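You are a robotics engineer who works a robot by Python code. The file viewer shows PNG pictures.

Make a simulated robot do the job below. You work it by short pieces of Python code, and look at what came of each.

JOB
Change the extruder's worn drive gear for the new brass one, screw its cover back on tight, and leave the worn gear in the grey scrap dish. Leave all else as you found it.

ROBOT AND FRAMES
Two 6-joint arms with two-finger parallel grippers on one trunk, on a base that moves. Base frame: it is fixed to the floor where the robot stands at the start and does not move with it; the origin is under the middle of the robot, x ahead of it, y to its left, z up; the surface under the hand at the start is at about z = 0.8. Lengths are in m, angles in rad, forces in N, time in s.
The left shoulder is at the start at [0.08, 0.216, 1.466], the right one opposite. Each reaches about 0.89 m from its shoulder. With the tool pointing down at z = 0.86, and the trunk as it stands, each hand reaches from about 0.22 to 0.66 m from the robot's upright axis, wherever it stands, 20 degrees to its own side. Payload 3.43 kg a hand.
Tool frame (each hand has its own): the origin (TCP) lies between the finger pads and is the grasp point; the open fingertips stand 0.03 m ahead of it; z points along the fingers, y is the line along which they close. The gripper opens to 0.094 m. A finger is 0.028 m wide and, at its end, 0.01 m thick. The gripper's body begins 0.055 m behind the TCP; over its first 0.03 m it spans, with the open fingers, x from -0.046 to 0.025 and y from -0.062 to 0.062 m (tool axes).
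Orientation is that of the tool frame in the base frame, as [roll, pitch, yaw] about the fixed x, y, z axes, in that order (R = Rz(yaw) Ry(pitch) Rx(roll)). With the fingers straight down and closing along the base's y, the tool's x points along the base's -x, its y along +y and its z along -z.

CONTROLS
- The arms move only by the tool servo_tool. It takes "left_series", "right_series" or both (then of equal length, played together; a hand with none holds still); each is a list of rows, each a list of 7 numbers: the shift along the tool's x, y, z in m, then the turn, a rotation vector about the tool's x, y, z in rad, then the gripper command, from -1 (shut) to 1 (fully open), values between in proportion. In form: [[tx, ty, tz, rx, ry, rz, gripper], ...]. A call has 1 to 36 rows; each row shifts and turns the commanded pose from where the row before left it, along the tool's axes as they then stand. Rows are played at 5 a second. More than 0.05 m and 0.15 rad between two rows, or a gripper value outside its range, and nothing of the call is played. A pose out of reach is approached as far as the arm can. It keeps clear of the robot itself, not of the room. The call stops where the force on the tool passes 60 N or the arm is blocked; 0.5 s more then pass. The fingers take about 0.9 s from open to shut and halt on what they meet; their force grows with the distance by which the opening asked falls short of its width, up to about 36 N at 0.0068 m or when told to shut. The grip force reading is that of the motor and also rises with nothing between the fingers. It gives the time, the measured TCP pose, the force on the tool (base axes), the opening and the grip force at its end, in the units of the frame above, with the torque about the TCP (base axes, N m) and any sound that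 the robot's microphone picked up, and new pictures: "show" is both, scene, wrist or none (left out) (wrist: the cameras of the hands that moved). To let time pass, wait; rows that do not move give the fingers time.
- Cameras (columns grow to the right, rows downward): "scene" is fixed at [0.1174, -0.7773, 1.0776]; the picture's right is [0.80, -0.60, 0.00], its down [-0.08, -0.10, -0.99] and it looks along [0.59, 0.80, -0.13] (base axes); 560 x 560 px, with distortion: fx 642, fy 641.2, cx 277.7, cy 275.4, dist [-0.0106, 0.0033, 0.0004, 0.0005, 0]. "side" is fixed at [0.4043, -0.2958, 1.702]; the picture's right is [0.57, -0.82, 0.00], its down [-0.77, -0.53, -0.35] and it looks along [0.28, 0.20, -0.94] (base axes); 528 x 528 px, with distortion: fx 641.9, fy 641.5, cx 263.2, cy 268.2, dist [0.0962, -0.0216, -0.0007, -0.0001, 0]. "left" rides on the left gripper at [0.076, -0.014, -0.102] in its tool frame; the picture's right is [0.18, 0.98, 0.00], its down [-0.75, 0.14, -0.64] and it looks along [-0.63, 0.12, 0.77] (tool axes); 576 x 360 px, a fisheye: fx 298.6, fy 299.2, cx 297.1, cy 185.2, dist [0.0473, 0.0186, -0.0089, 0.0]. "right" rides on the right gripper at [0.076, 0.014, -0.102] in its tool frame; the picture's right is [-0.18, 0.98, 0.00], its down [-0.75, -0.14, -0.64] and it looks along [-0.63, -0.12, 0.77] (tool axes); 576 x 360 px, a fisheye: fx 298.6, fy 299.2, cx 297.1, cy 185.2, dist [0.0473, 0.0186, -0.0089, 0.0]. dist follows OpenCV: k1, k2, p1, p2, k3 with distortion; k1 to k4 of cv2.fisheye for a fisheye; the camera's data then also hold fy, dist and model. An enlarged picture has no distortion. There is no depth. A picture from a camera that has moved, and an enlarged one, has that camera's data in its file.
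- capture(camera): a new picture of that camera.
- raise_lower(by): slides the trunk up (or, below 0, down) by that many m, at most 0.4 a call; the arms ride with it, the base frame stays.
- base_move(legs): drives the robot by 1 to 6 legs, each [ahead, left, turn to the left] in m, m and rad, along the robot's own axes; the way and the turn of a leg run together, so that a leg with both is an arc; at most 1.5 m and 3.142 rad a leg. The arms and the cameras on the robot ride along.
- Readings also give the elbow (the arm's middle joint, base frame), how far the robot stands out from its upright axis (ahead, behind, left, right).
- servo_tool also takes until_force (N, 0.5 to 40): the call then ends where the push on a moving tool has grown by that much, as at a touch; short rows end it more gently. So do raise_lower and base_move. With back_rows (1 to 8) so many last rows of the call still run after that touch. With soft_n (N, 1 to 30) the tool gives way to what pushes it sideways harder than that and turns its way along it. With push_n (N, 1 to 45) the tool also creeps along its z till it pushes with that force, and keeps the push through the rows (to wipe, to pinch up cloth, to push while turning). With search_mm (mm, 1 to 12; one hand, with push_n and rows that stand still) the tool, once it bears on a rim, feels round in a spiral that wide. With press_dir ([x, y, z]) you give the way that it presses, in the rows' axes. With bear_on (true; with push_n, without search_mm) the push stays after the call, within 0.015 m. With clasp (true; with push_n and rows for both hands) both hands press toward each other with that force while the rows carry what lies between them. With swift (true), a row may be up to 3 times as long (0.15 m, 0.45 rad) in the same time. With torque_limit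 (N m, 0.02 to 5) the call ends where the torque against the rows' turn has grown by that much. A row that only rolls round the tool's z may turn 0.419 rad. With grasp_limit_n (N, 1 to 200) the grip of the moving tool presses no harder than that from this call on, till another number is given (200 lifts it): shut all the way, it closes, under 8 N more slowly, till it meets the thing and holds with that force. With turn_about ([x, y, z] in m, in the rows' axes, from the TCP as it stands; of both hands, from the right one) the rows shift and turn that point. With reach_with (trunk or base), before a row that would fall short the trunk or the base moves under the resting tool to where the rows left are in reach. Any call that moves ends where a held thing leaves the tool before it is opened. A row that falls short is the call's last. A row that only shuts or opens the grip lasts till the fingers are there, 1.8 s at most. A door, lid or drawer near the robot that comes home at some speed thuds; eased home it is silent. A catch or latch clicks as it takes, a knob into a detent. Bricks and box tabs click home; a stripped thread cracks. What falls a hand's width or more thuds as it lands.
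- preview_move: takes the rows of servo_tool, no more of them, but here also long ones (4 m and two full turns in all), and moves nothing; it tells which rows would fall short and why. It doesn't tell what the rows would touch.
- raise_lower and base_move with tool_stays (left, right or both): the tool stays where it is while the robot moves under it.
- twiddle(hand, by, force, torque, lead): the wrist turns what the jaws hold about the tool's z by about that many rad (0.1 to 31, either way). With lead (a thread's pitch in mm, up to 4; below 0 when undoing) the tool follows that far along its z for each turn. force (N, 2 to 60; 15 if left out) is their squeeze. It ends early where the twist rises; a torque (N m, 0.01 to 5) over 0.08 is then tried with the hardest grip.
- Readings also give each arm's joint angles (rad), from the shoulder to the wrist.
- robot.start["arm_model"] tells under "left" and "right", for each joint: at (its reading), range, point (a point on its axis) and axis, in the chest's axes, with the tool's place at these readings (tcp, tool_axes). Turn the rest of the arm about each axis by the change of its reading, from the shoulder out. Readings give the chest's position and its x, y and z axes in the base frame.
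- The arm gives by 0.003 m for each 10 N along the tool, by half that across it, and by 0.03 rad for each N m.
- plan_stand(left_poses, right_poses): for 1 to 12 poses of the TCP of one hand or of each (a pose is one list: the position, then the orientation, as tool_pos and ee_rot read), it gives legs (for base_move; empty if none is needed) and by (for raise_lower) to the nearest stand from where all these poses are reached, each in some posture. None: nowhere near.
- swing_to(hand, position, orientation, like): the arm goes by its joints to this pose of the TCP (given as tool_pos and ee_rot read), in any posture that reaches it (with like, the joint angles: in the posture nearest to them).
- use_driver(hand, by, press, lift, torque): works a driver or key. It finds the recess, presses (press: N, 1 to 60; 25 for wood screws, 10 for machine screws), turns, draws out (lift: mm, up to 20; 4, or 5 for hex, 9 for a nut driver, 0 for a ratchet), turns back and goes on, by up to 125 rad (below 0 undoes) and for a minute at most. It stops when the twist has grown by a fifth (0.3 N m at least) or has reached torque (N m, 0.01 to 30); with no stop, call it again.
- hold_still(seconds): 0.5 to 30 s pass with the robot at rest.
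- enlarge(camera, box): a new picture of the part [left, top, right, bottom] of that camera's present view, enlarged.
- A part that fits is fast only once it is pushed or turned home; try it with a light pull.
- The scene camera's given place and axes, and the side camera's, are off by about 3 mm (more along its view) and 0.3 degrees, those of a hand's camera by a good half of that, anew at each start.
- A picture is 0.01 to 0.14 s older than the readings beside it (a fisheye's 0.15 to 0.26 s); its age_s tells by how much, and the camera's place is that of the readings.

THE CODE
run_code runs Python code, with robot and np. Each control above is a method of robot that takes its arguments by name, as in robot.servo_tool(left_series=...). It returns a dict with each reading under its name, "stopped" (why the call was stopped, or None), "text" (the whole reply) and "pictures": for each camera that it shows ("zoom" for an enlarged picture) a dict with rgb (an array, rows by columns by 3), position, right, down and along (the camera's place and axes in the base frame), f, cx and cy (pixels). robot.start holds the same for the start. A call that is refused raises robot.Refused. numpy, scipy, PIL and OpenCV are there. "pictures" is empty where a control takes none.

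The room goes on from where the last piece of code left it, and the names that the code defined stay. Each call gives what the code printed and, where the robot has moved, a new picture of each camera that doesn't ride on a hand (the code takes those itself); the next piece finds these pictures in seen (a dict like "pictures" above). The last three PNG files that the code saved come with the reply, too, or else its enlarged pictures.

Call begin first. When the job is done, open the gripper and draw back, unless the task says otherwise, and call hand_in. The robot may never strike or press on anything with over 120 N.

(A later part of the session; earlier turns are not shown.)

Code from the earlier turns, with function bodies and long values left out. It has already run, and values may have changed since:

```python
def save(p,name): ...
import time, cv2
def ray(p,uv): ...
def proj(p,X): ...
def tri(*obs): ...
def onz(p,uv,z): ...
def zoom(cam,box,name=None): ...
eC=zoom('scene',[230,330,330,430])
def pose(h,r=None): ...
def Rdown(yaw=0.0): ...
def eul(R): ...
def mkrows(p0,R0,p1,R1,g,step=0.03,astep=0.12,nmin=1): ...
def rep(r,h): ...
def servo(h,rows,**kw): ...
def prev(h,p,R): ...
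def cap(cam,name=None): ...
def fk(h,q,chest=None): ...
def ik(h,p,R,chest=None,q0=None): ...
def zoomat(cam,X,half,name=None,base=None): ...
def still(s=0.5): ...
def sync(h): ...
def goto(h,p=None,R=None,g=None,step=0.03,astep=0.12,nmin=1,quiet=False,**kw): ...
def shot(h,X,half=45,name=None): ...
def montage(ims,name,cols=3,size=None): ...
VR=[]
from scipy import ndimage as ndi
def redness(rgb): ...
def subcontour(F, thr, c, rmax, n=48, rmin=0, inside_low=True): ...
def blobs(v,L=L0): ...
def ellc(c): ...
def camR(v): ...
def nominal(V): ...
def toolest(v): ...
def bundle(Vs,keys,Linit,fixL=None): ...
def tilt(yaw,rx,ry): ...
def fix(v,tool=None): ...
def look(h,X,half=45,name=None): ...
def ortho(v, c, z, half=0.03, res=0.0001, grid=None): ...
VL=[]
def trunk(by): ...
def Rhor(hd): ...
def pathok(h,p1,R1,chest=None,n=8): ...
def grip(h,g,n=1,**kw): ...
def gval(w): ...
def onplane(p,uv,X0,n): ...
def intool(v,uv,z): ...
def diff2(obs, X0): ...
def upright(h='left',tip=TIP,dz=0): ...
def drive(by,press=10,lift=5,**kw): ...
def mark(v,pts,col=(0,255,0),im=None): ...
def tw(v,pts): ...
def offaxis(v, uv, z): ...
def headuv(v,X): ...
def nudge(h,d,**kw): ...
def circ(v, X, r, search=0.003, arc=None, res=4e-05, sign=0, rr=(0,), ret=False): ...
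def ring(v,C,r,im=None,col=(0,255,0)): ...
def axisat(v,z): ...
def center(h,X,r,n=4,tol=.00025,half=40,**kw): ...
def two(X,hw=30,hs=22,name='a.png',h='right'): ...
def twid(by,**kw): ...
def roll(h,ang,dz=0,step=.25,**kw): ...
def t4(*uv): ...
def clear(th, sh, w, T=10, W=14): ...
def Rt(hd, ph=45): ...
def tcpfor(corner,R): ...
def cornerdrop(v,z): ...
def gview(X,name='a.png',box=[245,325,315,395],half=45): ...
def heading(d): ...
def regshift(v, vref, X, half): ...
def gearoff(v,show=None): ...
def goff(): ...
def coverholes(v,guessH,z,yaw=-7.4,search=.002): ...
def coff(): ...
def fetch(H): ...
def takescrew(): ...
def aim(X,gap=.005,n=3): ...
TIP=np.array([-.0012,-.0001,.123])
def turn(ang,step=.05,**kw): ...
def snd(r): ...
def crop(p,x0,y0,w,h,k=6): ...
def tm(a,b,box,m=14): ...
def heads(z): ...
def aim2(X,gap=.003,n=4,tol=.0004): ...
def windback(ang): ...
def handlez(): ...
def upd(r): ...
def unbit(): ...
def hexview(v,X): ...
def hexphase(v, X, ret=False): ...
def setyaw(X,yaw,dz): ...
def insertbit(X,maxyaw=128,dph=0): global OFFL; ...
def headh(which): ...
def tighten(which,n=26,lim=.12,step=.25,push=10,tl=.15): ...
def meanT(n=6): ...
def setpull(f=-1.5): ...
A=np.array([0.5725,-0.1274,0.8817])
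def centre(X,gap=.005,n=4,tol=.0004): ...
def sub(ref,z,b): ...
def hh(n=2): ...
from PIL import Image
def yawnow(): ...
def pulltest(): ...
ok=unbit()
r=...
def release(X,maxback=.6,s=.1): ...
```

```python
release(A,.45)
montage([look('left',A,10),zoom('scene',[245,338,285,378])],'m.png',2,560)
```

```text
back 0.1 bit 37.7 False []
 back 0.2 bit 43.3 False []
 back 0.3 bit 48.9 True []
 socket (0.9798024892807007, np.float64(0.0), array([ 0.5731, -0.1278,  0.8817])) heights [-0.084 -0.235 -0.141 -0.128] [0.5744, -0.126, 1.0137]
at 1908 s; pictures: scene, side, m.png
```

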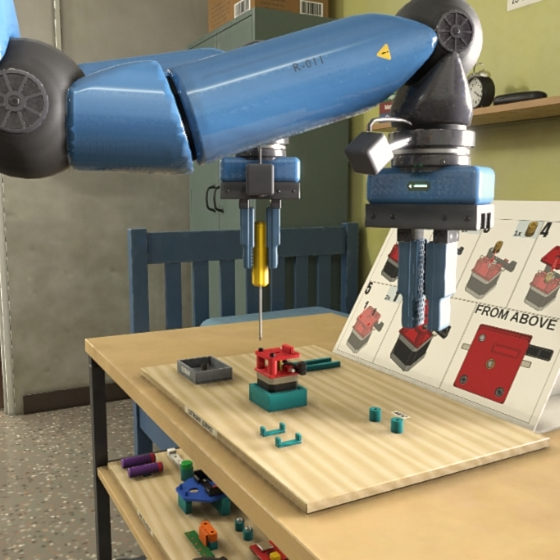

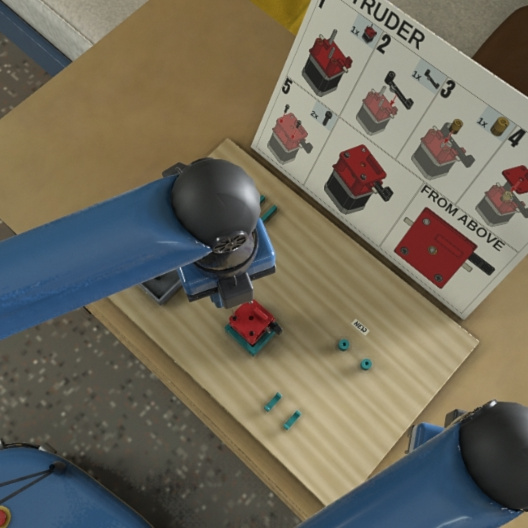

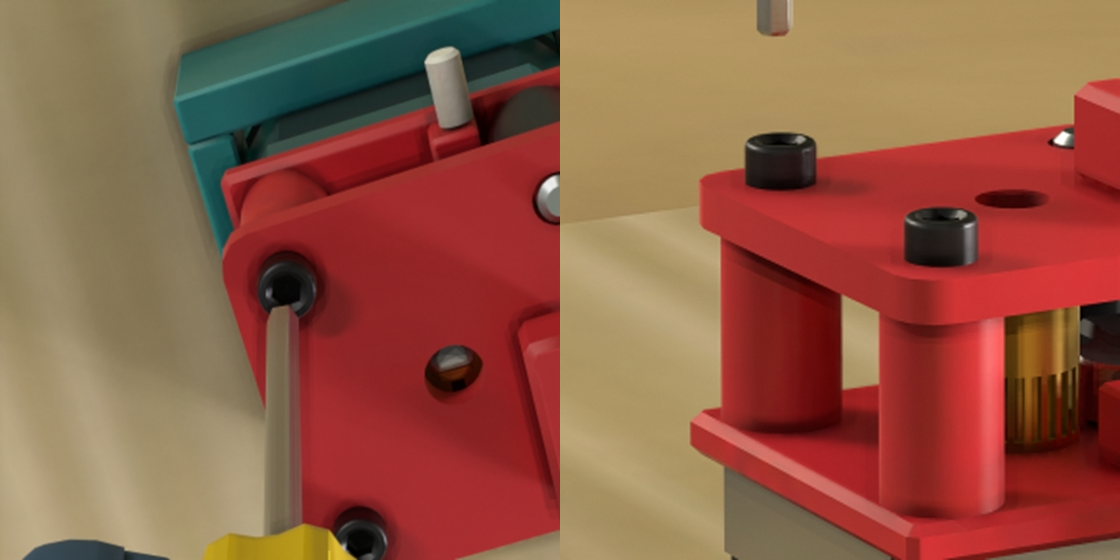

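```python
pics={}
for k,v in list(globals().items()):
    if isinstance(v,dict) and 'rgb' in v: pics[k]=v
    elif isinstance(v,(list,tuple)) and len(v) and all(isinstance(x,dict) and 'rgb' in x for x in v):
        for i,x in enumerate(v): pics[f'{k}[{i}]']=x
for k,v in pics.items(): print(k,v['rgb'].shape,np.round(v['position'],3),round(v['f']),[kk for kk in v if kk not in('rgb','position','right','down','along','f','cx','cy')])
import os,glob
print(os.getcwd()); fs=sorted(glob.glob('*'),key=os.path.getmtime); print(len(fs),fs[:80])
```

```text
] (576, 576, 3) [ 0.476 -0.232  1.038] 1389 ['age_s', 'cmd', 'meas', 'q', 'hand', 'full', 'c', 'uv', 'tool']
VR[15] (576, 576, 3) [ 0.558 -0.129  1.078] 1398 ['age_s', 'cmd', 'meas', 'q', 'hand', 'full', 'c', 'uv', 'tool']
VR[16] (576, 576, 3) [ 0.476 -0.028  1.026] 1385 ['age_s', 'cmd', 'meas', 'q', 'hand', 'full', 'c', 'uv', 'tool']
VR[17] (576, 576, 3) [0.568 0.025 1.009] 1394 ['age_s', 'cmd', 'meas', 'q', 'hand', 'full', 'c', 'uv', 'tool']
VR[18] (576, 576, 3) [ 0.468 -0.067  1.041] 1388 ['age_s', 'cmd', 'meas', 'q', 'hand', 'full', 'c', 'uv', 'tool']
VR[19] (576, 576, 3) [ 0.569 -0.16   1.089] 1389 ['age_s', 'cmd', 'meas', 'q', 'hand', 'full', 'c', 'uv', 'tool']
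VR[20] (576, 576, 3) [ 0.531 -0.283  1.029] 1391 ['age_s', 'cmd', 'meas', 'q', 'hand', 'full', 'c', 'uv', 'tool']
VR[21] (576, 576, 3) [ 0.436 -0.203  1.021] 1391 ['age_s', 'cmd', 'meas', 'q', 'hand', 'full', 'c', 'uv', 'tool']
VR[22] (576, 576, 3) [ 0.531 -0.11   1.079] 1379 ['age_s', 'cmd', 'meas', 'q', 'hand', 'full', 'c', 'uv', 'tool']
VR[23] (576, 576, 3) [ 0.504 -0.13   1.104] 1349 ['age_s', 'cmd', 'meas', 'q', 'hand', 'full', 'c', 'uv', 'tool']
v (576, 576, 3) [ 0.498 -0.11   1.111] 2149 ['age_s', 'cmd', 'meas', 'q', 'hand', 'full', 'tool']
d1 (576, 576, 3) [ 0.471 -0.262  1.032] 508 ['age_s', 'cmd', 'meas', 'q', 'hand', 'full', 'tool']
VL[0] (576, 576, 3) [ 0.504 -0.161  1.099] 1361 ['age_s', 'cmd', 'meas', 'q', 'hand', 'full', 'c', 'uv', 'tool']
VL[1] (576, 576, 3) [0.529 0.01  1.02 ] 1380 ['age_s', 'cmd', 'meas', 'q', 'hand', 'full', 'c', 'uv', 'tool']
VL[2] (576, 576, 3) [ 0.468 -0.069  1.044] 1382 ['age_s', 'cmd', 'meas', 'q', 'hand', 'full', 'c', 'uv', 'tool']
VL[3] (576, 576, 3) [ 0.505 -0.057  1.058] 1389 ['age_s', 'cmd', 'meas', 'q', 'hand', 'full', 'c', 'uv', 'tool']
VL[4] (576, 576, 3) [ 0.421 -0.159  1.007] 1392 ['age_s', 'cmd', 'meas', 'q', 'hand', 'full', 'c', 'uv', 'tool']
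VL[5] (576, 576, 3) [ 0.525 -0.13   1.085] 1394 ['age_s', 'cmd', 'meas', 'q', 'hand', 'full', 'c', 'uv', 'tool']
VL[6] (576, 576, 3) [ 0.504 -0.159  1.109] 1356 ['age_s', 'cmd', 'meas', 'q', 'hand', 'full', 'c', 'uv', 'tool']
VL[7] (576, 576, 3) [ 0.506 -0.159  1.05 ] 1429 ['age_s', 'cmd', 'meas', 'q', 'hand', 'full', 'c', 'uv', 'tool']
VL[8] (576, 576, 3) [ 0.518 -0.102  1.049] 1428 ['age_s', 'cmd', 'meas', 'q', 'hand', 'full', 'c', 'uv', 'tool']
VL[9] (576, 576, 3) [ 0.567 -0.068  1.05 ] 1431 ['age_s', 'cmd', 'meas', 'q', 'hand', 'full', 'c', 'uv', 'tool']
VL[10] (576, 576, 3) [ 0.631 -0.084  1.049] 1434 ['age_s', 'cmd', 'meas', 'q', 'hand', 'full', 'c', 'uv', 'tool']
VL[11] (576, 576, 3) [ 0.567 -0.066  1.089] 1374 ['age_s', 'cmd', 'meas', 'q', 'hand', 'full', 'c', 'uv', 'tool']
VL[12] (576, 576, 3) [ 0.537 -0.209  1.049] 1434 ['age_s', 'cmd', 'meas', 'q', 'hand', 'full', 'c', 'uv', 'tool']
VL[13] (576, 576, 3) [ 0.594 -0.219  1.048] 1429 ['age_s', 'cmd', 'meas', 'q', 'hand', 'full', 'c', 'uv', 'tool']
VL[14] (576, 576, 3) [ 0.632 -0.204  1.06 ] 1418 ['age_s', 'cmd', 'meas', 'q', 'hand', 'full', 'c', 'uv', 'tool']
VL[15] (576, 576, 3) [ 0.505 -0.158  1.108] 1347 ['age_s', 'cmd', 'meas', 'q', 'hand', 'full', 'c', 'uv', 'tool']
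v0 (576, 576, 3) [ 0.481 -0.354  0.947] 624 ['age_s', 'cmd', 'meas', 'q', 'hand', 'full', 'tool']
sc (560, 560, 3) [ 0.117 -0.777  1.078] 5984 ['age_s']
vr (576, 576, 3) [ 0.52  -0.247  1.094] 508 ['age_s', 'cmd', 'meas', 'q', 'hand', 'full', 'tool']
s2 (560, 560, 3) [ 0.117 -0.777  1.078] 7181 ['age_s']
sc1 (560, 560, 3) [ 0.117 -0.777  1.078] 5984 ['age_s']
VH[0] (576, 576, 3) [ 0.554 -0.268  1.016] 1412 ['age_s', 'cmd', 'meas', 'q', 'hand', 'full', 'tool']
VH[1] (576, 576, 3) [ 0.617 -0.204  1.015] 1414 ['age_s', 'cmd', 'meas', 'q', 'hand', 'full', 'tool']
VH[2] (576, 576, 3) [ 0.592 -0.351  1.014] 1414 ['age_s', 'cmd', 'meas', 'q', 'hand', 'full', 'tool']
VH[3] (576, 576, 3) [ 0.583 -0.267  1.015] 1282 ['age_s', 'cmd', 'meas', 'q', 'hand', 'full', 'tool']
VS[0] (576, 576, 3) [ 0.57  -0.224  1.045] 1272 ['age_s', 'cmd', 'meas', 'q', 'hand', 'full', 'tool']
VS[1] (576, 576, 3) [ 0.57  -0.068  1.044] 1279 ['age_s', 'cmd', 'meas', 'q', 'hand', 'full', 'tool']
VS[2] (576, 576, 3) [ 0.507 -0.132  1.045] 1272 ['age_s', 'cmd', 'meas', 'q', 'hand', 'full', 'tool']
w (576, 576, 3) [ 0.574 -0.117  1.052] 2149 ['age_s', 'cmd', 'meas', 'q', 'hand', 'full', 'tool']
v1 (576, 576, 3) [ 0.492 -0.114  1.024] 2066 ['age_s', 'cmd', 'meas', 'q', 'hand', 'full', 'tool']
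v2 (576, 576, 3) [0.731 0.025 0.962] 1136 ['age_s', 'cmd', 'meas', 'q', 'hand', 'full', 'tool']
old (576, 576, 3) [ 0.557 -0.131  1.081] 1398 ['age_s', 'cmd', 'meas', 'q', 'hand', 'full', 'c', 'uv', 'tool']
s1 (560, 560, 3) [ 0.117 -0.777  1.078] 5984 ['age_s']
s3 (560, 560, 3) [ 0.117 -0.777  1.078] 7181 ['age_s']
sd (528, 528, 3) [ 0.404 -0.296  1.702] 642 ['fy', 'dist', 'model', 'age_s']
gS2 (528, 528, 3) [ 0.404 -0.296  1.702] 3774 ['age_s']
VRl[0] (576, 576, 3) [ 0.547 -0.159  1.03 ] 1140 ['age_s', 'cmd', 'meas', 'q', 'hand', 'full', 'tool']
VRl[1] (576, 576, 3) [ 0.552 -0.046  1.003] 1090 ['age_s', 'cmd', 'meas', 'q', 'hand', 'full', 'tool']
VRl[2] (576, 576, 3) [0.593 0.028 1.016] 1088 ['age_s', 'cmd', 'meas', 'q', 'hand', 'full', 'tool']
c1 (576, 576, 3) [ 0.621 -0.076  1.042] 1259 ['age_s', 'cmd', 'meas', 'q', 'hand', 'full', 'tool']
c2 (576, 576, 3) [ 0.521 -0.126  1.041] 1235 ['age_s', 'cmd', 'meas', 'q', 'hand', 'full', 'tool']
cg (576, 576, 3) [ 0.62  -0.079  1.016] 1132 ['age_s', 'cmd', 'meas', 'q', 'hand', 'full', 'tool']
scg (560, 560, 3) [ 0.117 -0.777  1.078] 5129 ['age_s']
cr (576, 576, 3) [0.73  0.025 0.962] 857 ['age_s', 'cmd', 'meas', 'q', 'hand', 'full', 'tool']
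VO[0] (576, 576, 3) [ 0.605 -0.07   1.034] 1444 ['age_s', 'cmd', 'meas', 'q', 'hand', 'full', 'tool']
VO[1] (576, 576, 3) [ 0.508 -0.124  1.035] 1447 ['age_s', 'cmd', 'meas', 'q', 'hand', 'full', 'tool']
VO[2] (576, 576, 3) [ 0.562 -0.122  1.034] 1259 ['age_s', 'cmd', 'meas', 'q', 'hand', 'full', 'tool']
VO[3] (576, 576, 3) [ 0.559 -0.22   1.036] 1449 ['age_s', 'cmd', 'meas', 'q', 'hand', 'full', 'tool']
og (576, 576, 3) [ 0.576 -0.112  1.025] 1863 ['age_s', 'cmd', 'meas', 'q', 'hand', 'full', 'tool']
ogs (560, 560, 3) [ 0.117 -0.777  1.078] 5129 ['age_s']
ref1[0] (576, 576, 3) [ 0.576 -0.111  1.04 ] 1866 ['age_s', 'cmd', 'meas', 'q', 'hand', 'full', 'tool']
ref1[1] (560, 560, 3) [ 0.117 -0.777  1.078] 5129 ['age_s']
zr1 (560, 560, 3) [ 0.117 -0.777  1.078] 9955 ['age_s']
ref2[0] (576, 576, 3) [ 0.575 -0.111  1.044] 1868 ['age_s', 'cmd', 'meas', 'q', 'hand', 'full', 'tool']
ref2[1] (560, 560, 3) [ 0.117 -0.777  1.078] 5129 ['age_s']
zr2 (560, 560, 3) [ 0.117 -0.777  1.078] 9955 ['age_s']
dz (528, 528, 3) [ 0.404 -0.296  1.702] 4239 ['age_s']
s0 (560, 560, 3) [ 0.117 -0.777  1.078] 5984 ['age_s']
sv (576, 576, 3) [ 0.575 -0.115  1.046] 2149 ['age_s', 'cmd', 'meas', 'q', 'hand', 'full', 'tool']
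sv2 (576, 576, 3) [ 0.575 -0.115  1.046] 1274 ['age_s', 'cmd', 'meas', 'q', 'hand', 'full', 'tool']
nv (576, 576, 3) [ 0.671 -0.252  1.005] 2149 ['age_s', 'cmd', 'meas', 'q', 'hand', 'full', 'tool']
ng0 (576, 576, 3) [ 0.671 -0.253  0.981] 1863 ['age_s', 'cmd', 'meas', 'q', 'hand', 'full', 'tool']
_ (560, 560, 3) [ 0.117 -0.777  1.078] 5976 ['age_s']
nv2 (576, 576, 3) [ 0.574 -0.117  1.052] 2149 ['age_s', 'cmd', 'meas', 'q', 'hand', 'full', 'tool']
pv (576, 576, 3) [ 0.616 -0.102  1.035] 1014 ['age_s', 'cmd', 'meas', 'q', 'hand', 'full', 'tool']
HV[0] (576, 576, 3) [ 0.559 -0.127  1.031] 2149 ['age_s', 'cmd', 'meas', 'q', 'hand', 'full', 'tool']
HV[1] (576, 576, 3) [ 0.554 -0.158  1.031] 2149 ['age_s', 'cmd', 'meas', 'q', 'hand', 'full', 'tool']
vb (576, 576, 3) [ 0.644 -0.144  1.115] 2149 ['age_s', 'cmd', 'meas', 'q', 'hand', 'full', 'tool']
z_in (560, 560, 3) [ 0.117 -0.777  1.078] 3587 ['age_s']
z2 (560, 560, 3) [ 0.117 -0.777  1.078] 3587 ['age_s']
z3 (560, 560, 3) [ 0.117 -0.777  1.078] 3587 ['age_s']
z4 (560, 560, 3) [ 0.117 -0.777  1.078] 3587 ['age_s']
/workdir/runs/start0
7 ['now.json', 'printed.txt', 'c.png', 'b.png', 'a.png', 'm.png', 'pics']
at 1908 s; pictures: none, as the robot has not moved
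```

```python
A0=A+[-.0047,.0003,0];B0=np.array([0.5682,-0.158,.8817])+[-.0047,.0003,0]
ims=[]
for name,L in (('VL',VL),('VR',VR)):
    for i,v in enumerate(L):
        try:
            uv=proj(v,[A0,B0])
        except Exception as e:
            print(e);break
        uv=np.array(uv)
        if (uv>20).all() and (uv<556).all():
            d=np.linalg.norm(v['position']-A0); el=np.degrees(np.arcsin((v['position'][2]-A0[2])/d))
            if el>58:
                a=hexphase(v,A0);b=hexphase(v,B0)
                print(name,i,round(d,3),round(el),'A',round(a[0],2),a[1],a[2],'B',round(b[0],2),b[1],b[2],'line',round(heading((a[2]-b[2])[:2]),1))
                ims.append(np.vstack([ortho(v,a[2],.8817,.004,.00004),ortho(v,b[2],.8817,.004,.00004)]))
O=np.hstack(ims[:7]).astype(float);Image.fromarray(np.clip(255*(O/255)**.6,0,255).astype(np.uint8)).save('m.png')
```

```text
VL 0 0.229 72 A 1.08 52.0 [ 0.5688 -0.1274  0.8817] B 1.25 52.0 [ 0.5643 -0.1583  0.8817] line 81.7
VL 3 0.2 62 A 1.06 52.0 [ 0.5687 -0.127   0.8817] B 1.27 52.0 [ 0.5643 -0.1577  0.8817] line 81.8
VL 5 0.208 78 A 1.02 52.0 [ 0.5674 -0.1266  0.8817] B 1.09 52.0 [ 0.5629 -0.1574  0.8817] line 81.8
VL 6 0.238 73 A 1.05 52.0 [ 0.5673 -0.1269  0.8817] B 1.22 52.0 [ 0.5629 -0.1577  0.8817] line 81.8
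VL 7 0.182 67 A 1.12 52.0 [ 0.5693 -0.1271  0.8817] B 1.29 52.0 [ 0.5648 -0.1581  0.8817] line 81.7
VL 8 0.177 71 A 1.11 52.0 [ 0.5691 -0.1275  0.8817] B 1.28 52.0 [ 0.5647 -0.1583  0.8817] line 81.9
VL 9 0.178 71 A 1.03 52.0 [ 0.5685 -0.1272  0.8817] B 1.15 52.0 [ 0.564  -0.1582  0.8817] line 81.8
VL 10 0.184 65 A 0.94 52.0 [ 0.5686 -0.1268  0.8817] B 1.09 52.0 [ 0.5641 -0.1578  0.8817] line 81.7
VL 11 0.216 74 A 1.0 52.0 [ 0.5696 -0.1268  0.8817] B 1.07 52.0 [ 0.5651 -0.1578  0.8817] line 81.7
VL 12 0.189 62 A 1.09 52.0 [ 0.5686 -0.1261  0.8817] B 1.23 52.0 [ 0.5641 -0.1572  0.8817] line 81.8
VL 13 0.192 60 A 1.06 52.0 [ 0.5674 -0.1255  0.8817] B 1.19 52.0 [ 0.563  -0.1563  0.8817] line 81.8
VL 14 0.204 61 A 0.98 52.0 [ 0.5669 -0.1273  0.8817] B 1.04 50.0 [ 0.5624 -0.1584  0.8817] line 81.7
VL 15 0.237 73 A 1.01 52.0 [ 0.5691 -0.1264  0.8817] B 1.18 52.0 [ 0.5647 -0.1573  0.8817] line 81.8
VR 0 0.173 68 A 1.17 52.0 [ 0.5676 -0.1256  0.8817] B 1.32 52.0 [ 0.5634 -0.1553  0.8817] line 81.8
VR 1 0.18 62 A 1.21 50.0 [ 0.5663 -0.1269  0.8817] B 1.24 52.0 [ 0.5621 -0.1566  0.8817] line 81.8
VR 2 0.187 58 A 1.13 50.0 [ 0.5668 -0.1281  0.8817] B 1.18 50.0 [ 0.5626 -0.1577  0.8817] line 81.8
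VR 4 0.206 68 A 0.99 52.0 [ 0.5682 -0.1258  0.8817] B 1.17 52.0 [ 0.5639 -0.1558  0.8817] line 81.8
VR 5 0.154 77 A 1.11 52.0 [ 0.5692 -0.1259  0.8817] B 1.18 52.0 [ 0.5649 -0.1556  0.8817] line 81.7
VR 6 0.172 60 A 1.12 52.0 [ 0.5656 -0.126   0.8817] B 1.34 52.0 [ 0.5613 -0.1555  0.8817] line 81.7
VR 7 0.169 72 A 1.06 52.0 [ 0.5682 -0.1249  0.8817] B 1.32 52.0 [ 0.5639 -0.1548  0.8817] line 81.8
VR 8 0.17 70 A 1.09 52.0 [ 0.569  -0.1259  0.8817] B 1.04 52.0 [ 0.5647 -0.1557  0.8817] line 81.8
VR 9 0.177 63 A 1.08 52.0 [ 0.5704 -0.1262  0.8817] B 1.04 52.0 [ 0.5661 -0.1557  0.8817] line 81.9
VR 10 0.195 77 A 1.02 52.0 [ 0.5693 -0.1263  0.8817] B 1.08 52.0 [ 0.5649 -0.1563  0.8817] line 81.8
VR 11 0.228 73 A 1.04 50.0 [ 0.5668 -0.1241  0.8817] B 1.02 52.0 [ 0.5624 -0.1541  0.8817] line 81.7
VR 12 0.174 67 A 1.2 52.0 [ 0.5684 -0.1267  0.8817] B 1.4 52.0 [ 0.5641 -0.1566  0.8817] line 81.8
VR 15 0.196 87 A 1.08 52.0 [ 0.569  -0.1253  0.8817] B 1.18 52.0 [ 0.5647 -0.1553  0.8817] line 81.8
VR 19 0.21 81 A 0.82 52.0 [ 0.5701 -0.1261  0.8817] B 0.91 52.0 [ 0.5658 -0.1561  0.8817] line 81.8
VR 22 0.202 78 A 0.98 52.0 [ 0.5677 -0.1236  0.8817] B 0.54 0.0 [ 0.563  -0.1541  0.8817] line 81.2
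VR 23 0.231 74 A 1.09 52.0 [ 0.5679 -0.1263  0.8817] B 1.18 52.0 [ 0.5636 -0.1562  0.8817] line 81.9
at 1908 s; pictures: m.png
```

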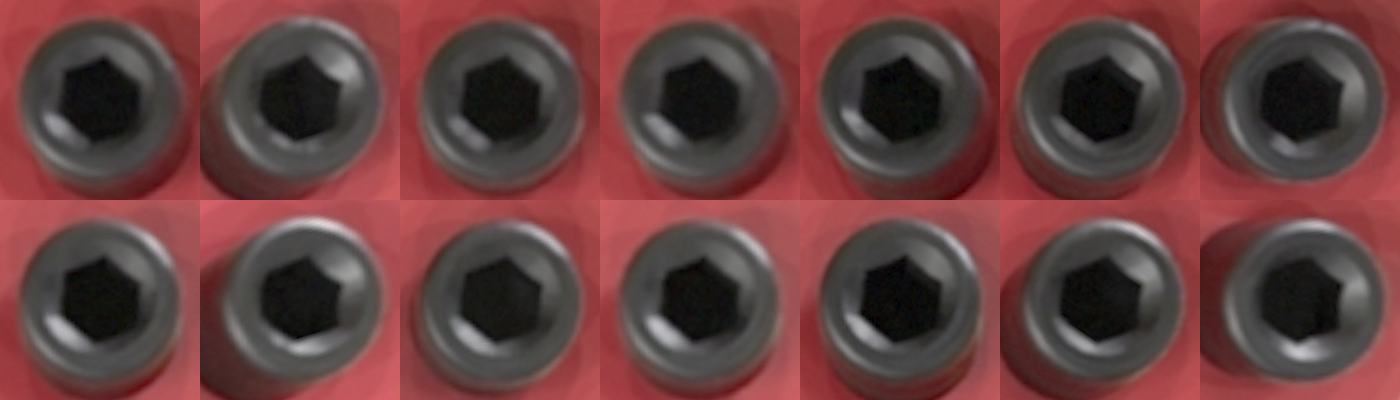

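```python
def silh(z,cx,cy):
    im=z['rgb'].astype(float);S=im[...,0]-.0*im[...,2]
    w=S[cy-18:cy+19,cx-22:cx+23]
    red=(im[...,0]-im[...,2])[cy-18:cy+19,cx-22:cx+23]
    W=cv2.resize(red,None,fx=8,fy=8,interpolation=cv2.INTER_CUBIC)
    m=W<30;lab,n=ndi.label(m);m=ndi.binary_fill_holes(lab==lab[18*8+20,22*8])
    ys,xs=np.nonzero(m);x0=xs.mean()/8
    tops=[];bots=[]
    for dx in np.arange(-7,7.1,1.):
        yy=np.arange(0,36.01,.1);p=ndi.map_coordinates(red,[yy,np.full_like(yy,x0+dx-.44)],order=1)
        col=np.nonzero(m[:,int((x0+dx)*8)])[0];t,b=col[0]/8-.44,col[-1]/8-.44
        def edge(e,sgn):
            o=np.interp(e-sgn*2.8,yy,p);i=np.interp(e+sgn*2.2,yy,p)
            s=np.linspace(-2.8,2.2,51);f=(np.interp(e+sgn*s,yy,p)-i)/(o-i)
            return e+sgn*(-2.8+np.trapezoid(f,s))
        tops.append(edge(t,1));bots.append(edge(b,-1))
    return x0+cx-22,np.mean(tops)+cy-18,np.mean(bots)+cy-18
def heads2(z,d=(0,0)):
    out=[]
    for cx,cy in ((156,110),(220,140)):
        x,t,b=silh(z,cx+d[0],cy+d[1]);out+=[round(x,2),round(t,2),round(b,2),round((b-t)*.222,3)]
    return out
print('first',heads2(eC))
for i in range(3):
    z=zoom('scene',[233+.06*i,330+.06*i,333+.06*i,430+.06*i]);print('now  ',heads2(z,(0,-1)))
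Image.fromarray(np.hstack([cv2.resize(im['rgb'][85:170,125:250],None,fx=6,fy=6,interpolation=cv2.INTER_CUBIC) for im in (eC,z)])).save('m.png')
```

```text
first [np.float64(155.87), np.float64(100.32), np.float64(122.05), np.float64(4.824), np.float64(219.38), np.float64(130.28), np.float64(153.11), np.float64(5.068)]
now   [np.float64(155.61), np.float64(98.0), np.float64(119.87), np.float64(4.855), np.float64(220.02), np.float64(127.93), np.float64(150.61), np.float64(5.035)]
now   [np.float64(155.58), np.float64(98.04), np.float64(119.9), np.float64(4.852), np.float64(220.02), np.float64(127.9), np.float64(150.62), np.float64(5.044)]
now   [np.float64(155.59), np.float64(98.02), np.float64(119.89), np.float64(4.854), np.float64(220.01), np.float64(127.94), np.float64(150.61), np.float64(5.033)]
at 1908 s; pictures: m.png
```

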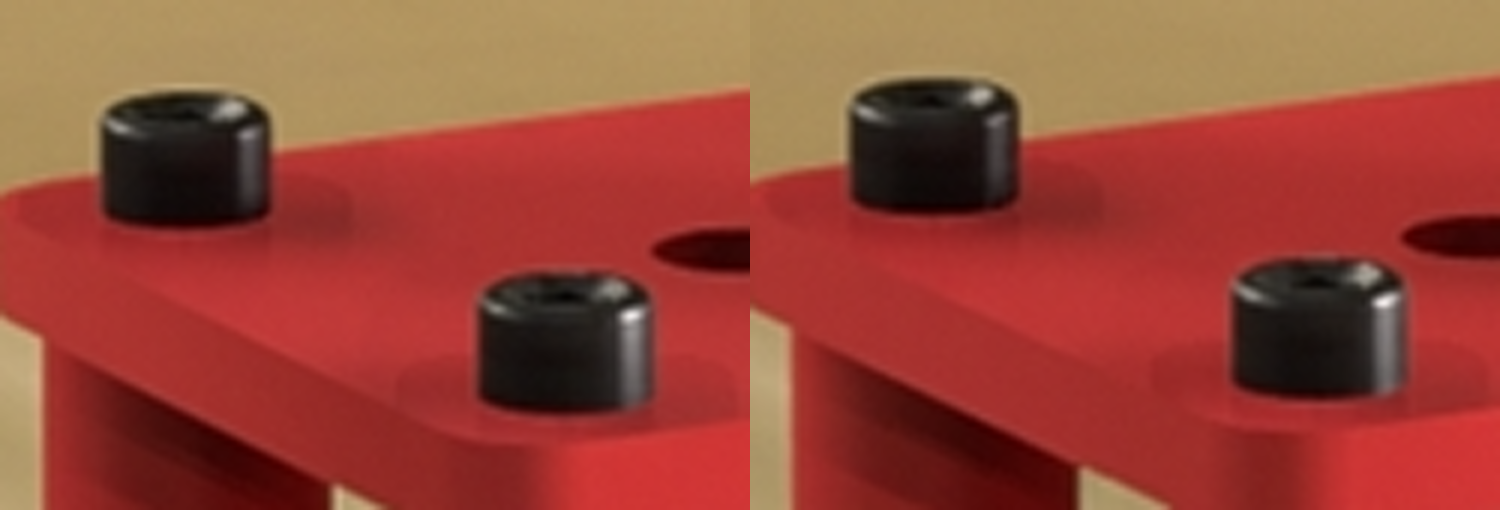

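```python
def finephase(v,X):
    s,ph,C=hexphase(v,X);res=.00002;half=.003
    O=np.log(ortho(v,C,C[2],half,res).astype(np.float32).mean(2)+8)
    from scipy.optimize import minimize
    n=O.shape[0];ii,jj=np.mgrid[:n,:n];x=half-ii*res;y=half-jj*res
    def cost(p):
        xx=x-p[0]*1e-4;yy=y-p[1]*1e-4
        rr=np.max([xx*np.cos(np.radians(p[2]*3+30+60*k))+yy*np.sin(np.radians(p[2]*3+30+60*k)) for k in range(6)],0)
        u=(rr-p[3]*1e-4)/.00012;K=u*np.exp(-u*u/2)
        P=np.maximum(K,0);N=np.maximum(-K,0)
        return -((O*P).sum()/P.sum()-(O*N).sum()/N.sum())
    r=minimize(cost,[0,0,ph/3,15.3],method='Nelder-Mead',options=dict(xatol=.01,fatol=1e-5,initial_simplex=np.array([0,0,ph/3,15.3])+np.vstack([np.zeros(4),np.eye(4)*.7])))
    return r.x[2]*3,C+[r.x[0]*1e-4,r.x[1]*1e-4,0],r.x[3]*.1
B=np.array([0.5684,-0.1583,.8817])
def phases(v,a=None,b=None):
    pa,Ca,ra=finephase(v,A if a is None else a);pb,Cb,rb=finephase(v,B if b is None else b)
    ln=heading((Ca-Cb)[:2]);w=lambda p:(p-(ln-90)+30)%60-30
    return dict(A=round(w(pa),1),B=round(w(pb),1),line=round(ln,2),ra=round(ra,2),rb=round(rb,2),Ca=np.round(Ca,4),Cb=np.round(Cb,4))
for i in (0,6,8,11): print('first',phases(VL[i],A0,B0))
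nudge('left',[0,0,.006]);setyaw(A+[.012,0,0],-8,.018)
still();v=look('left',(A+B)/2,30);print('now',phases(v))
still();v=look('left',(A+B)/2,30);print('now',phases(v))
O=np.hstack([ortho(v,A,.8817,.005,.00002),ortho(v,B,.8817,.005,.00002)]).astype(float);Image.fromarray(np.clip(255*(O/255)**.6,0,255).astype(np.uint8)).save('m.png')
```

```text
first {'A': np.float64(-0.7), 'B': np.float64(0.4), 'line': 81.73, 'ra': np.float64(1.51), 'rb': np.float64(1.5), 'Ca': array([ 0.5689, -0.1274,  0.8817]), 'Cb': array([ 0.5643, -0.1583,  0.8817])}
first {'A': np.float64(-1.0), 'B': np.float64(0.0), 'line': 81.81, 'ra': np.float64(1.49), 'rb': np.float64(1.49), 'Ca': array([ 0.5673, -0.1269,  0.8817]), 'Cb': array([ 0.5629, -0.1577,  0.8817])}
first {'A': np.float64(-0.9), 'B': np.float64(-0.2), 'line': 81.81, 'ra': np.float64(1.53), 'rb': np.float64(1.52), 'Ca': array([ 0.5691, -0.1275,  0.8817]), 'Cb': array([ 0.5647, -0.1583,  0.8817])}
first {'A': np.float64(0.5), 'B': np.float64(0.8), 'line': 81.72, 'ra': np.float64(1.53), 'rb': np.float64(1.51), 'Ca': array([ 0.5696, -0.1268,  0.8817]), 'Cb': array([ 0.565 , -0.1579,  0.8817])}
now {'A': np.float64(6.2), 'B': np.float64(3.7), 'line': 81.94, 'ra': np.float64(1.52), 'rb': np.float64(1.52), 'Ca': array([ 0.5733, -0.1276,  0.8817]), 'Cb': array([ 0.569 , -0.1582,  0.8817])}
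now {'A': np.float64(5.0), 'B': np.float64(3.9), 'line': 81.98, 'ra': np.float64(1.52), 'rb': np.float64(1.52), 'Ca': array([ 0.5733, -0.1277,  0.8817]), 'Cb': array([ 0.5689, -0.1582,  0.8817])}
at 1913 s; pictures: scene, side, m.png
```

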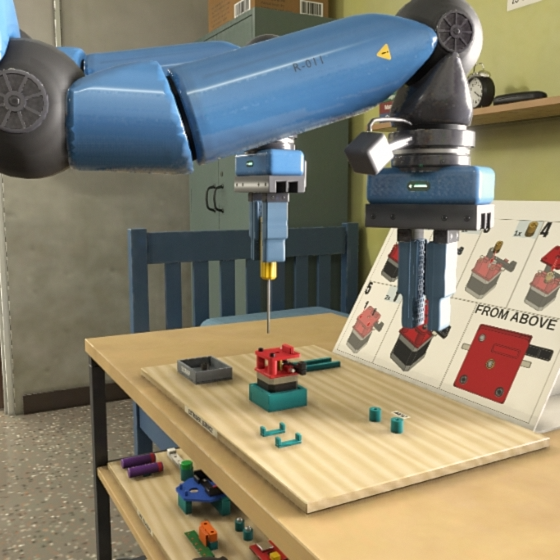

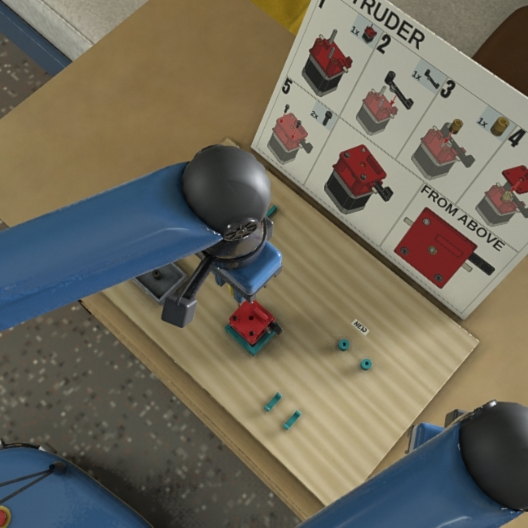

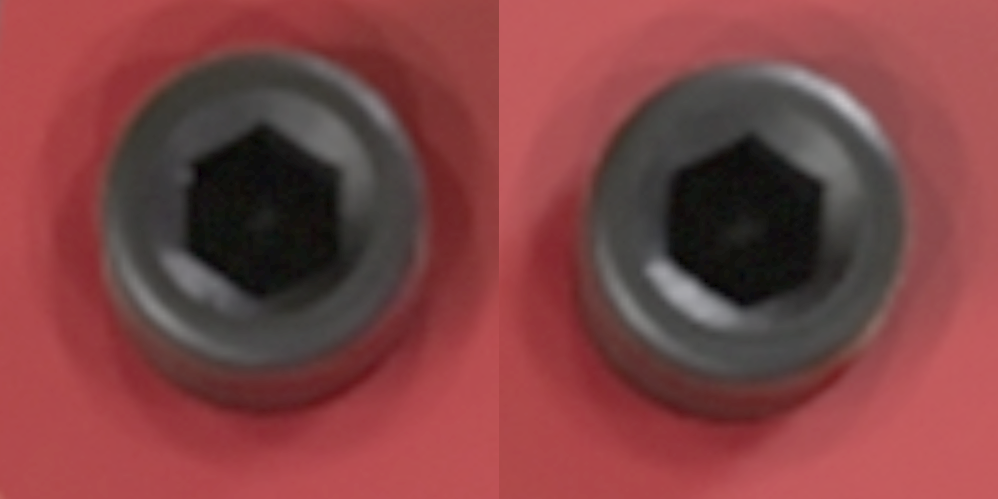

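```python
A=np.array([0.5733,-0.1277,.8817]);B=np.array([0.569,-0.1582,.8817])
ph=insertbit(A,maxyaw=20,dph=-3)
r=servo('left',[[0,0,0,0,0,0,-1]]*6,push_n=10);sync('left')
print(meanT(4),hh(1),r['left_tool_pos'],yawnow())
for i in range(16):
    r=turn(-.1,step=.05,torque_limit=.6,push_n=10)
    F,T=meanT(4);h=hh(1)
    print(i,round((yawnow()-6)%60,1),'z',r['left_tool_pos'][2],'F',np.round(F,1),'T',np.round(T,3),'A',round(h[0],3),r['stopped'])
    if r['stopped'] or abs(T[2])>.3: break
zoom('scene',[245,338,285,378],'m.png');
```

```text
phase 58.0 yaw 1.0 [ 0.5733 -0.1276  0.8817]
  off [ 0.49  0.39 -8.63] 58.0 1.13
  off [-0.51 -0.46 -8.7 ] 58.0 1.12
  off [ 0.14 -0.02 -8.31] 58.0 1.1
left pos [ 0.5707 -0.1279  1.0014] rot [ 3.139 -0.003 -3.119] F [-0.4, -0.4, 0.5] T [0.04, 0.07, -0.02] open 0.0186 gf 35.8 stop stopped in row 15 (left hand): the force on the tool changed by as much as was asked; the commanded pose now lies on the row's line, as far along as the tool got
    err mm [-1.5 -0.3  2. ] ang 0.0065
  tip under head top mm 3.3 [-0.2, -0.2, 1.0]
(array([-1.435 ,  1.38  ,  9.3175]), array([0.18  , 0.1725, 0.005 ])) [-0.056 -0.251 -0.144 -0.132] [0.5706, -0.128, 1.0013] 1.294463698696229
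0 0.7 z 1.0025 F [-1.5  1.1  9.1] T [ 0.162  0.172 -0.003] A -0.044 None
1 6.7 z 1.0025 F [-1.5  1.2  9.1] T [ 0.152  0.15  -0.005] A -0.066 None
2 12.3 z 1.0025 F [-1.9  0.5  8.9] T [ 0.07   0.195 -0.008] A -0.022 None
3 18.0 z 1.0023 F [-0.7  0.9  9. ] T [0.122 0.08  0.005] A -0.03 None
4 23.8 z 1.0016 F [-0.6  0.5  9.4] T [0.068 0.085 0.01 ] A 0.0 None
5 29.5 z 1.0031 F [-0.8  0.9  9. ] T [0.102 0.115 0.015] A -0.006 None
6 35.1 z 1.0018 F [-0.8  0.7  9.1] T [0.1   0.1   0.005] A 0.021 None
7 41.2 z 1.0016 F [-0.8  0.9  9. ] T [ 0.098  0.1   -0.002] A 0.017 None
8 46.7 z 1.0017 F [-0.7  1.1  9.1] T [ 0.098  0.088 -0.012] A 0.068 None
9 52.5 z 1.0019 F [-1.   0.9 11.2] T [0.122 0.08  0.015] A 0.031 None
10 58.1 z 1.0017 F [-0.9  0.6  9. ] T [0.118 0.098 0.025] A 0.011 None
11 3.8 z 1.0017 F [-1.   0.8  9.1] T [0.115 0.108 0.012] A 0.033 None
12 9.5 z 1.0017 F [-1.   0.5  9.2] T [0.07  0.115 0.008] A 0.05 None
13 15.2 z 1.0017 F [-0.7  0.9  9.2] T [ 0.113  0.085 -0.018] A 0.083 None
14 21.0 z 1.0019 F [-0.7  0.9  9.1] T [0.125 0.08  0.018] A 0.108 None
15 26.5 z 1.0027 F [-0.9  0.8  9.2] T [0.082 0.098 0.018] A 0.09 None
at 1975 s; pictures: scene, side, m.png
```

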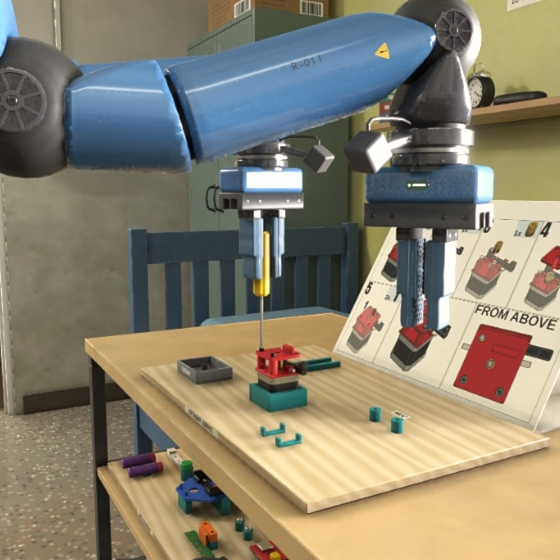

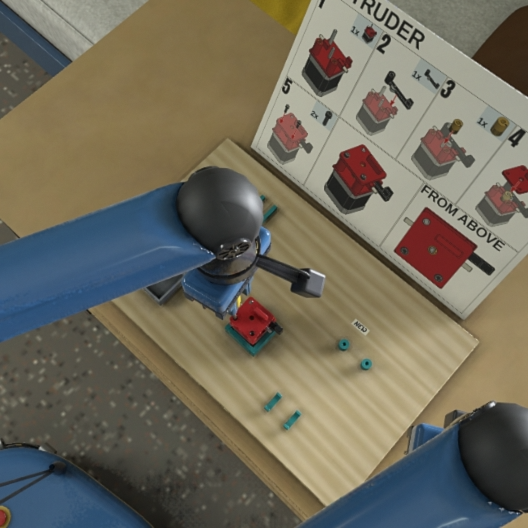

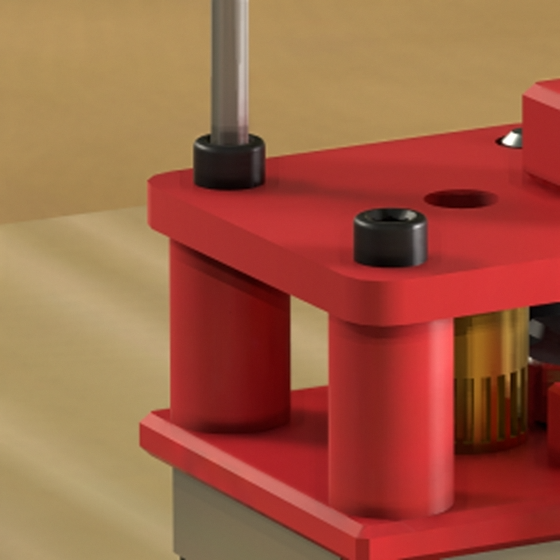

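```python
def tz(n=24):
    T=[];F=[]
    for i in range(n):
        r=still(.5);T.append(r['left_torque']);F.append(r['left_mean force'])
    T=np.mean(T,0);F=np.mean(F,0)
    p,R=pose('left');t=R@TIP
    return round(T[2]-np.cross(t,F)[2],4),np.round(F,1)
def toyaw(y,push=8,step=.05):
    return turn(np.radians(yawnow()-y),step=step,torque_limit=.3,push_n=push)
for y in (30,0,-20,-35,-50,-65):
    r=toyaw(y);print(y,round(yawnow(),1),tz(),hh(1)[0],r['stopped'])
zoom('scene',[245,338,285,378],'m.png');
```

```text
30 30.5 (np.float64(0.0005), array([-1.3, -0. ,  7.2])) 0.009 None
0 -0.1 (np.float64(-0.0005), array([-1.2, -0. ,  7.3])) -0.037 None
-20 -19.9 (np.float64(0.0045), array([-0.6,  0.6,  7.4])) -0.054 None
-35 -34.9 (np.float64(-0.0027), array([-1. ,  0. ,  7.5])) -0.028 None
-50 -50.2 (np.float64(0.0014), array([-0.6,  0.7,  7.4])) -0.036 None
-65 -64.8 (np.float64(0.0077), array([-0.5,  0.6,  7.3])) 0.007 None
at 2066 s; pictures: scene, side, m.png
```

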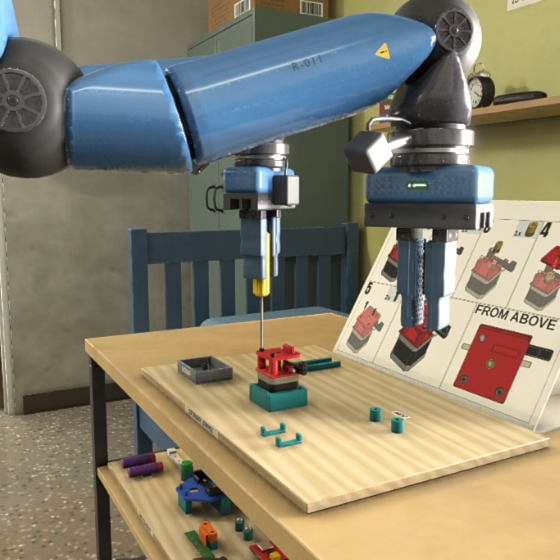

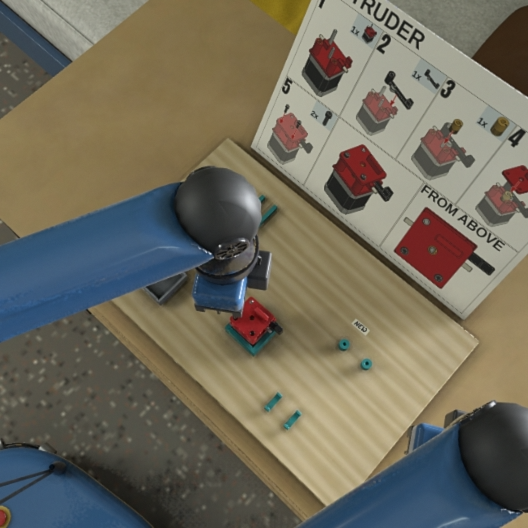

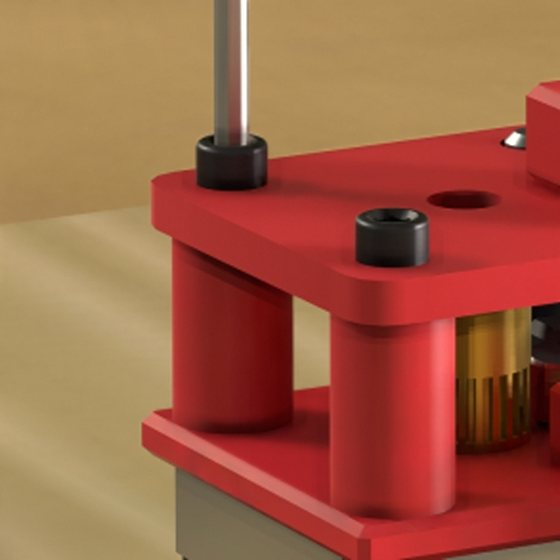

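```python
import io,contextlib
def tryout():
    r=servo('left',[[0,0,0,0,0,0,-1]]*4,push_n=2);sync('left')
    with contextlib.redirect_stdout(io.StringIO()) as f: ok=unbit()
    print(' yaw',round(yawnow(),1),'free',ok,[l for l in f.getvalue().split('\n') if 'extra' in l])
    if ok:
        r=nudge('left',[0,0,.002],step=.001,until_force=2.5); r=still()
        if r['left_mean force'][2]<-2: nudge('left',[0,0,-.003]);return False
    return ok
ok=tryout()
if not ok:
    for y in (-95,-123):
        r=toyaw(y);print(y,round(yawnow(),1),tz(),hh(1)[0],r['stopped'])
    ok=tryout()
if ok: still();v=look('left',(A+B)/2,30);print(finephase(v,A))
montage([look('left',A,10),zoom('scene',[245,338,285,378])],'m.png',2,560)
```

```text
yaw -65.1 free False []
-95 -94.8 (np.float64(-0.0006), array([-1.1,  1. ,  7.2])) -0.043 None
-123 -122.8 (np.float64(0.0001), array([-0.5,  0.6,  6.9])) -0.051 None
 yaw -122.9 free True []
(np.float64(48.98459937499579), array([ 0.5724, -0.1283,  0.8817]), np.float64(1.5212748525466138))
at 2122 s; pictures: scene, side, m.png
```

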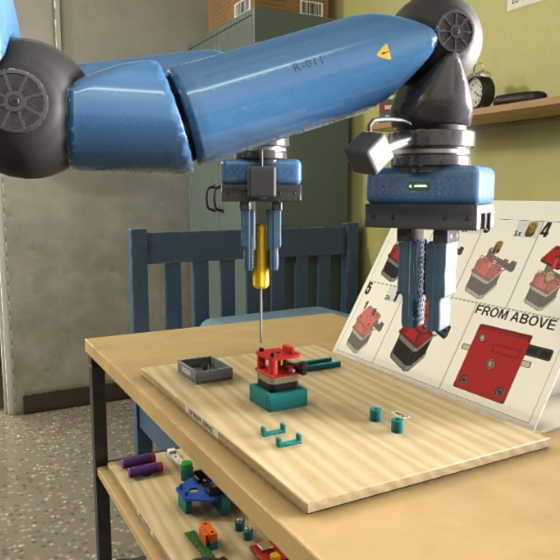

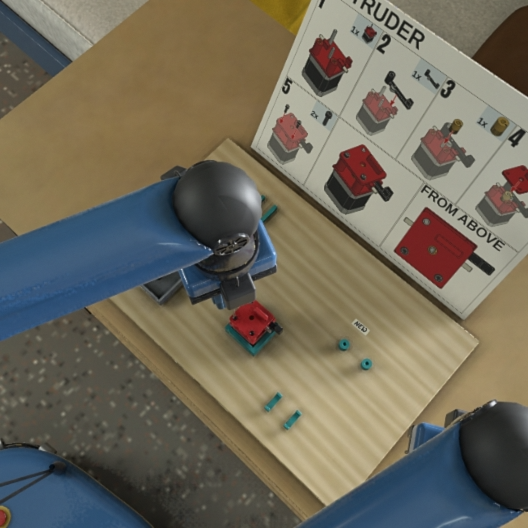

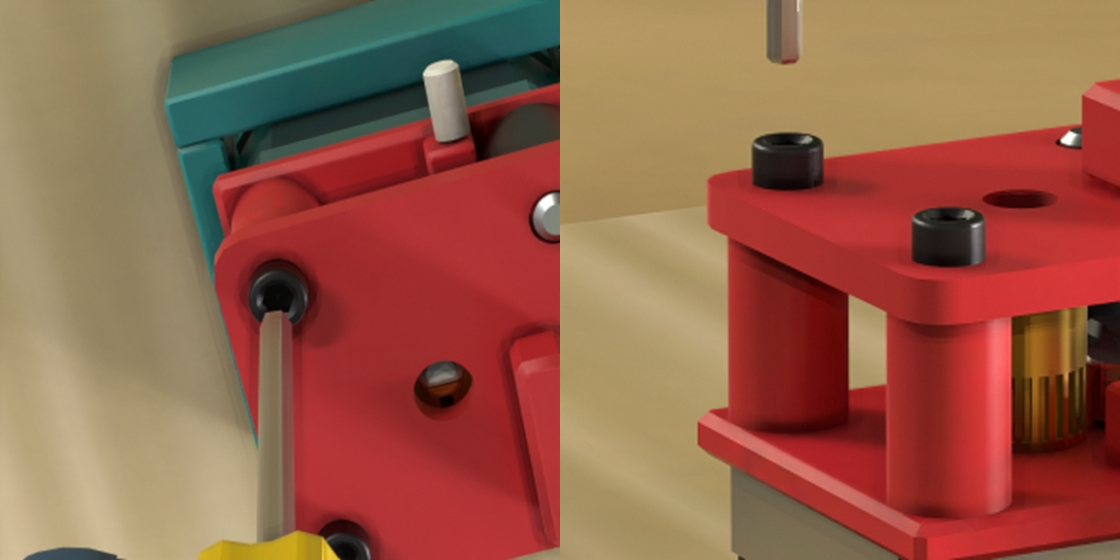

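```python
nudge('left',[0,0,.008]);setyaw(A+[.012,0,0],-8,.018)
for i in range(2):
    still();v=look('left',(A+B)/2,30);print('now',phases(v))
print(hh(3)); print(heads2(zoom('scene',[233,330,333,430]),(0,-1)))
O=np.hstack([ortho(v,A,.8817,.005,.00002),ortho(v,B,.8817,.005,.00002)]).astype(float);Image.fromarray(np.clip(255*(O/255)**.6,0,255).astype(np.uint8)).save('m.png')
import types
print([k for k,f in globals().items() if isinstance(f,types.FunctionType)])
```

```text
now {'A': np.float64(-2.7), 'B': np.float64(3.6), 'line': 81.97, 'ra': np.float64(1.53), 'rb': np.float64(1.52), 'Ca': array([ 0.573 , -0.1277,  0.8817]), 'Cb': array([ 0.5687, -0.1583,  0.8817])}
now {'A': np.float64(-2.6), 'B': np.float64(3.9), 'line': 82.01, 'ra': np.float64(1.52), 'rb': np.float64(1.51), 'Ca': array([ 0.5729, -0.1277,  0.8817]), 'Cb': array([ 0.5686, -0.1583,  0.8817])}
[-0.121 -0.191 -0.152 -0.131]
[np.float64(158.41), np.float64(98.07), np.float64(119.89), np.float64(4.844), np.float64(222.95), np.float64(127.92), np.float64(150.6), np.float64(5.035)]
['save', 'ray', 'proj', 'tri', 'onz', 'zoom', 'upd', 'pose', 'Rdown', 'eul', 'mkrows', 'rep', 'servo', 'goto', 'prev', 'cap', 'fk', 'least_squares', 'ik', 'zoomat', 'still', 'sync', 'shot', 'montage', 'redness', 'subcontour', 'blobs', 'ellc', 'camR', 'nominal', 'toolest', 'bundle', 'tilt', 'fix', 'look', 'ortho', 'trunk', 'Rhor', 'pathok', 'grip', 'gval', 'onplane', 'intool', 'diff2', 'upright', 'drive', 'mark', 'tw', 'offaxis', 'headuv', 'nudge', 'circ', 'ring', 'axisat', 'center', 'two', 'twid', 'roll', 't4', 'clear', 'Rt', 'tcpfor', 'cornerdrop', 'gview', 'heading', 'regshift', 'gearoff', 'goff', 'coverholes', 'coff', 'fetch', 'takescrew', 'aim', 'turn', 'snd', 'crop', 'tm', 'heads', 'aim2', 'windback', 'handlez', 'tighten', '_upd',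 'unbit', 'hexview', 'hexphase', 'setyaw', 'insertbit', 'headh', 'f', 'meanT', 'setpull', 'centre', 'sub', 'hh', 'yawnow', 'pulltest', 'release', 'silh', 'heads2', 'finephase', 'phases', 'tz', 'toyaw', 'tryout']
at 2127 s; pictures: scene, side, m.png
```

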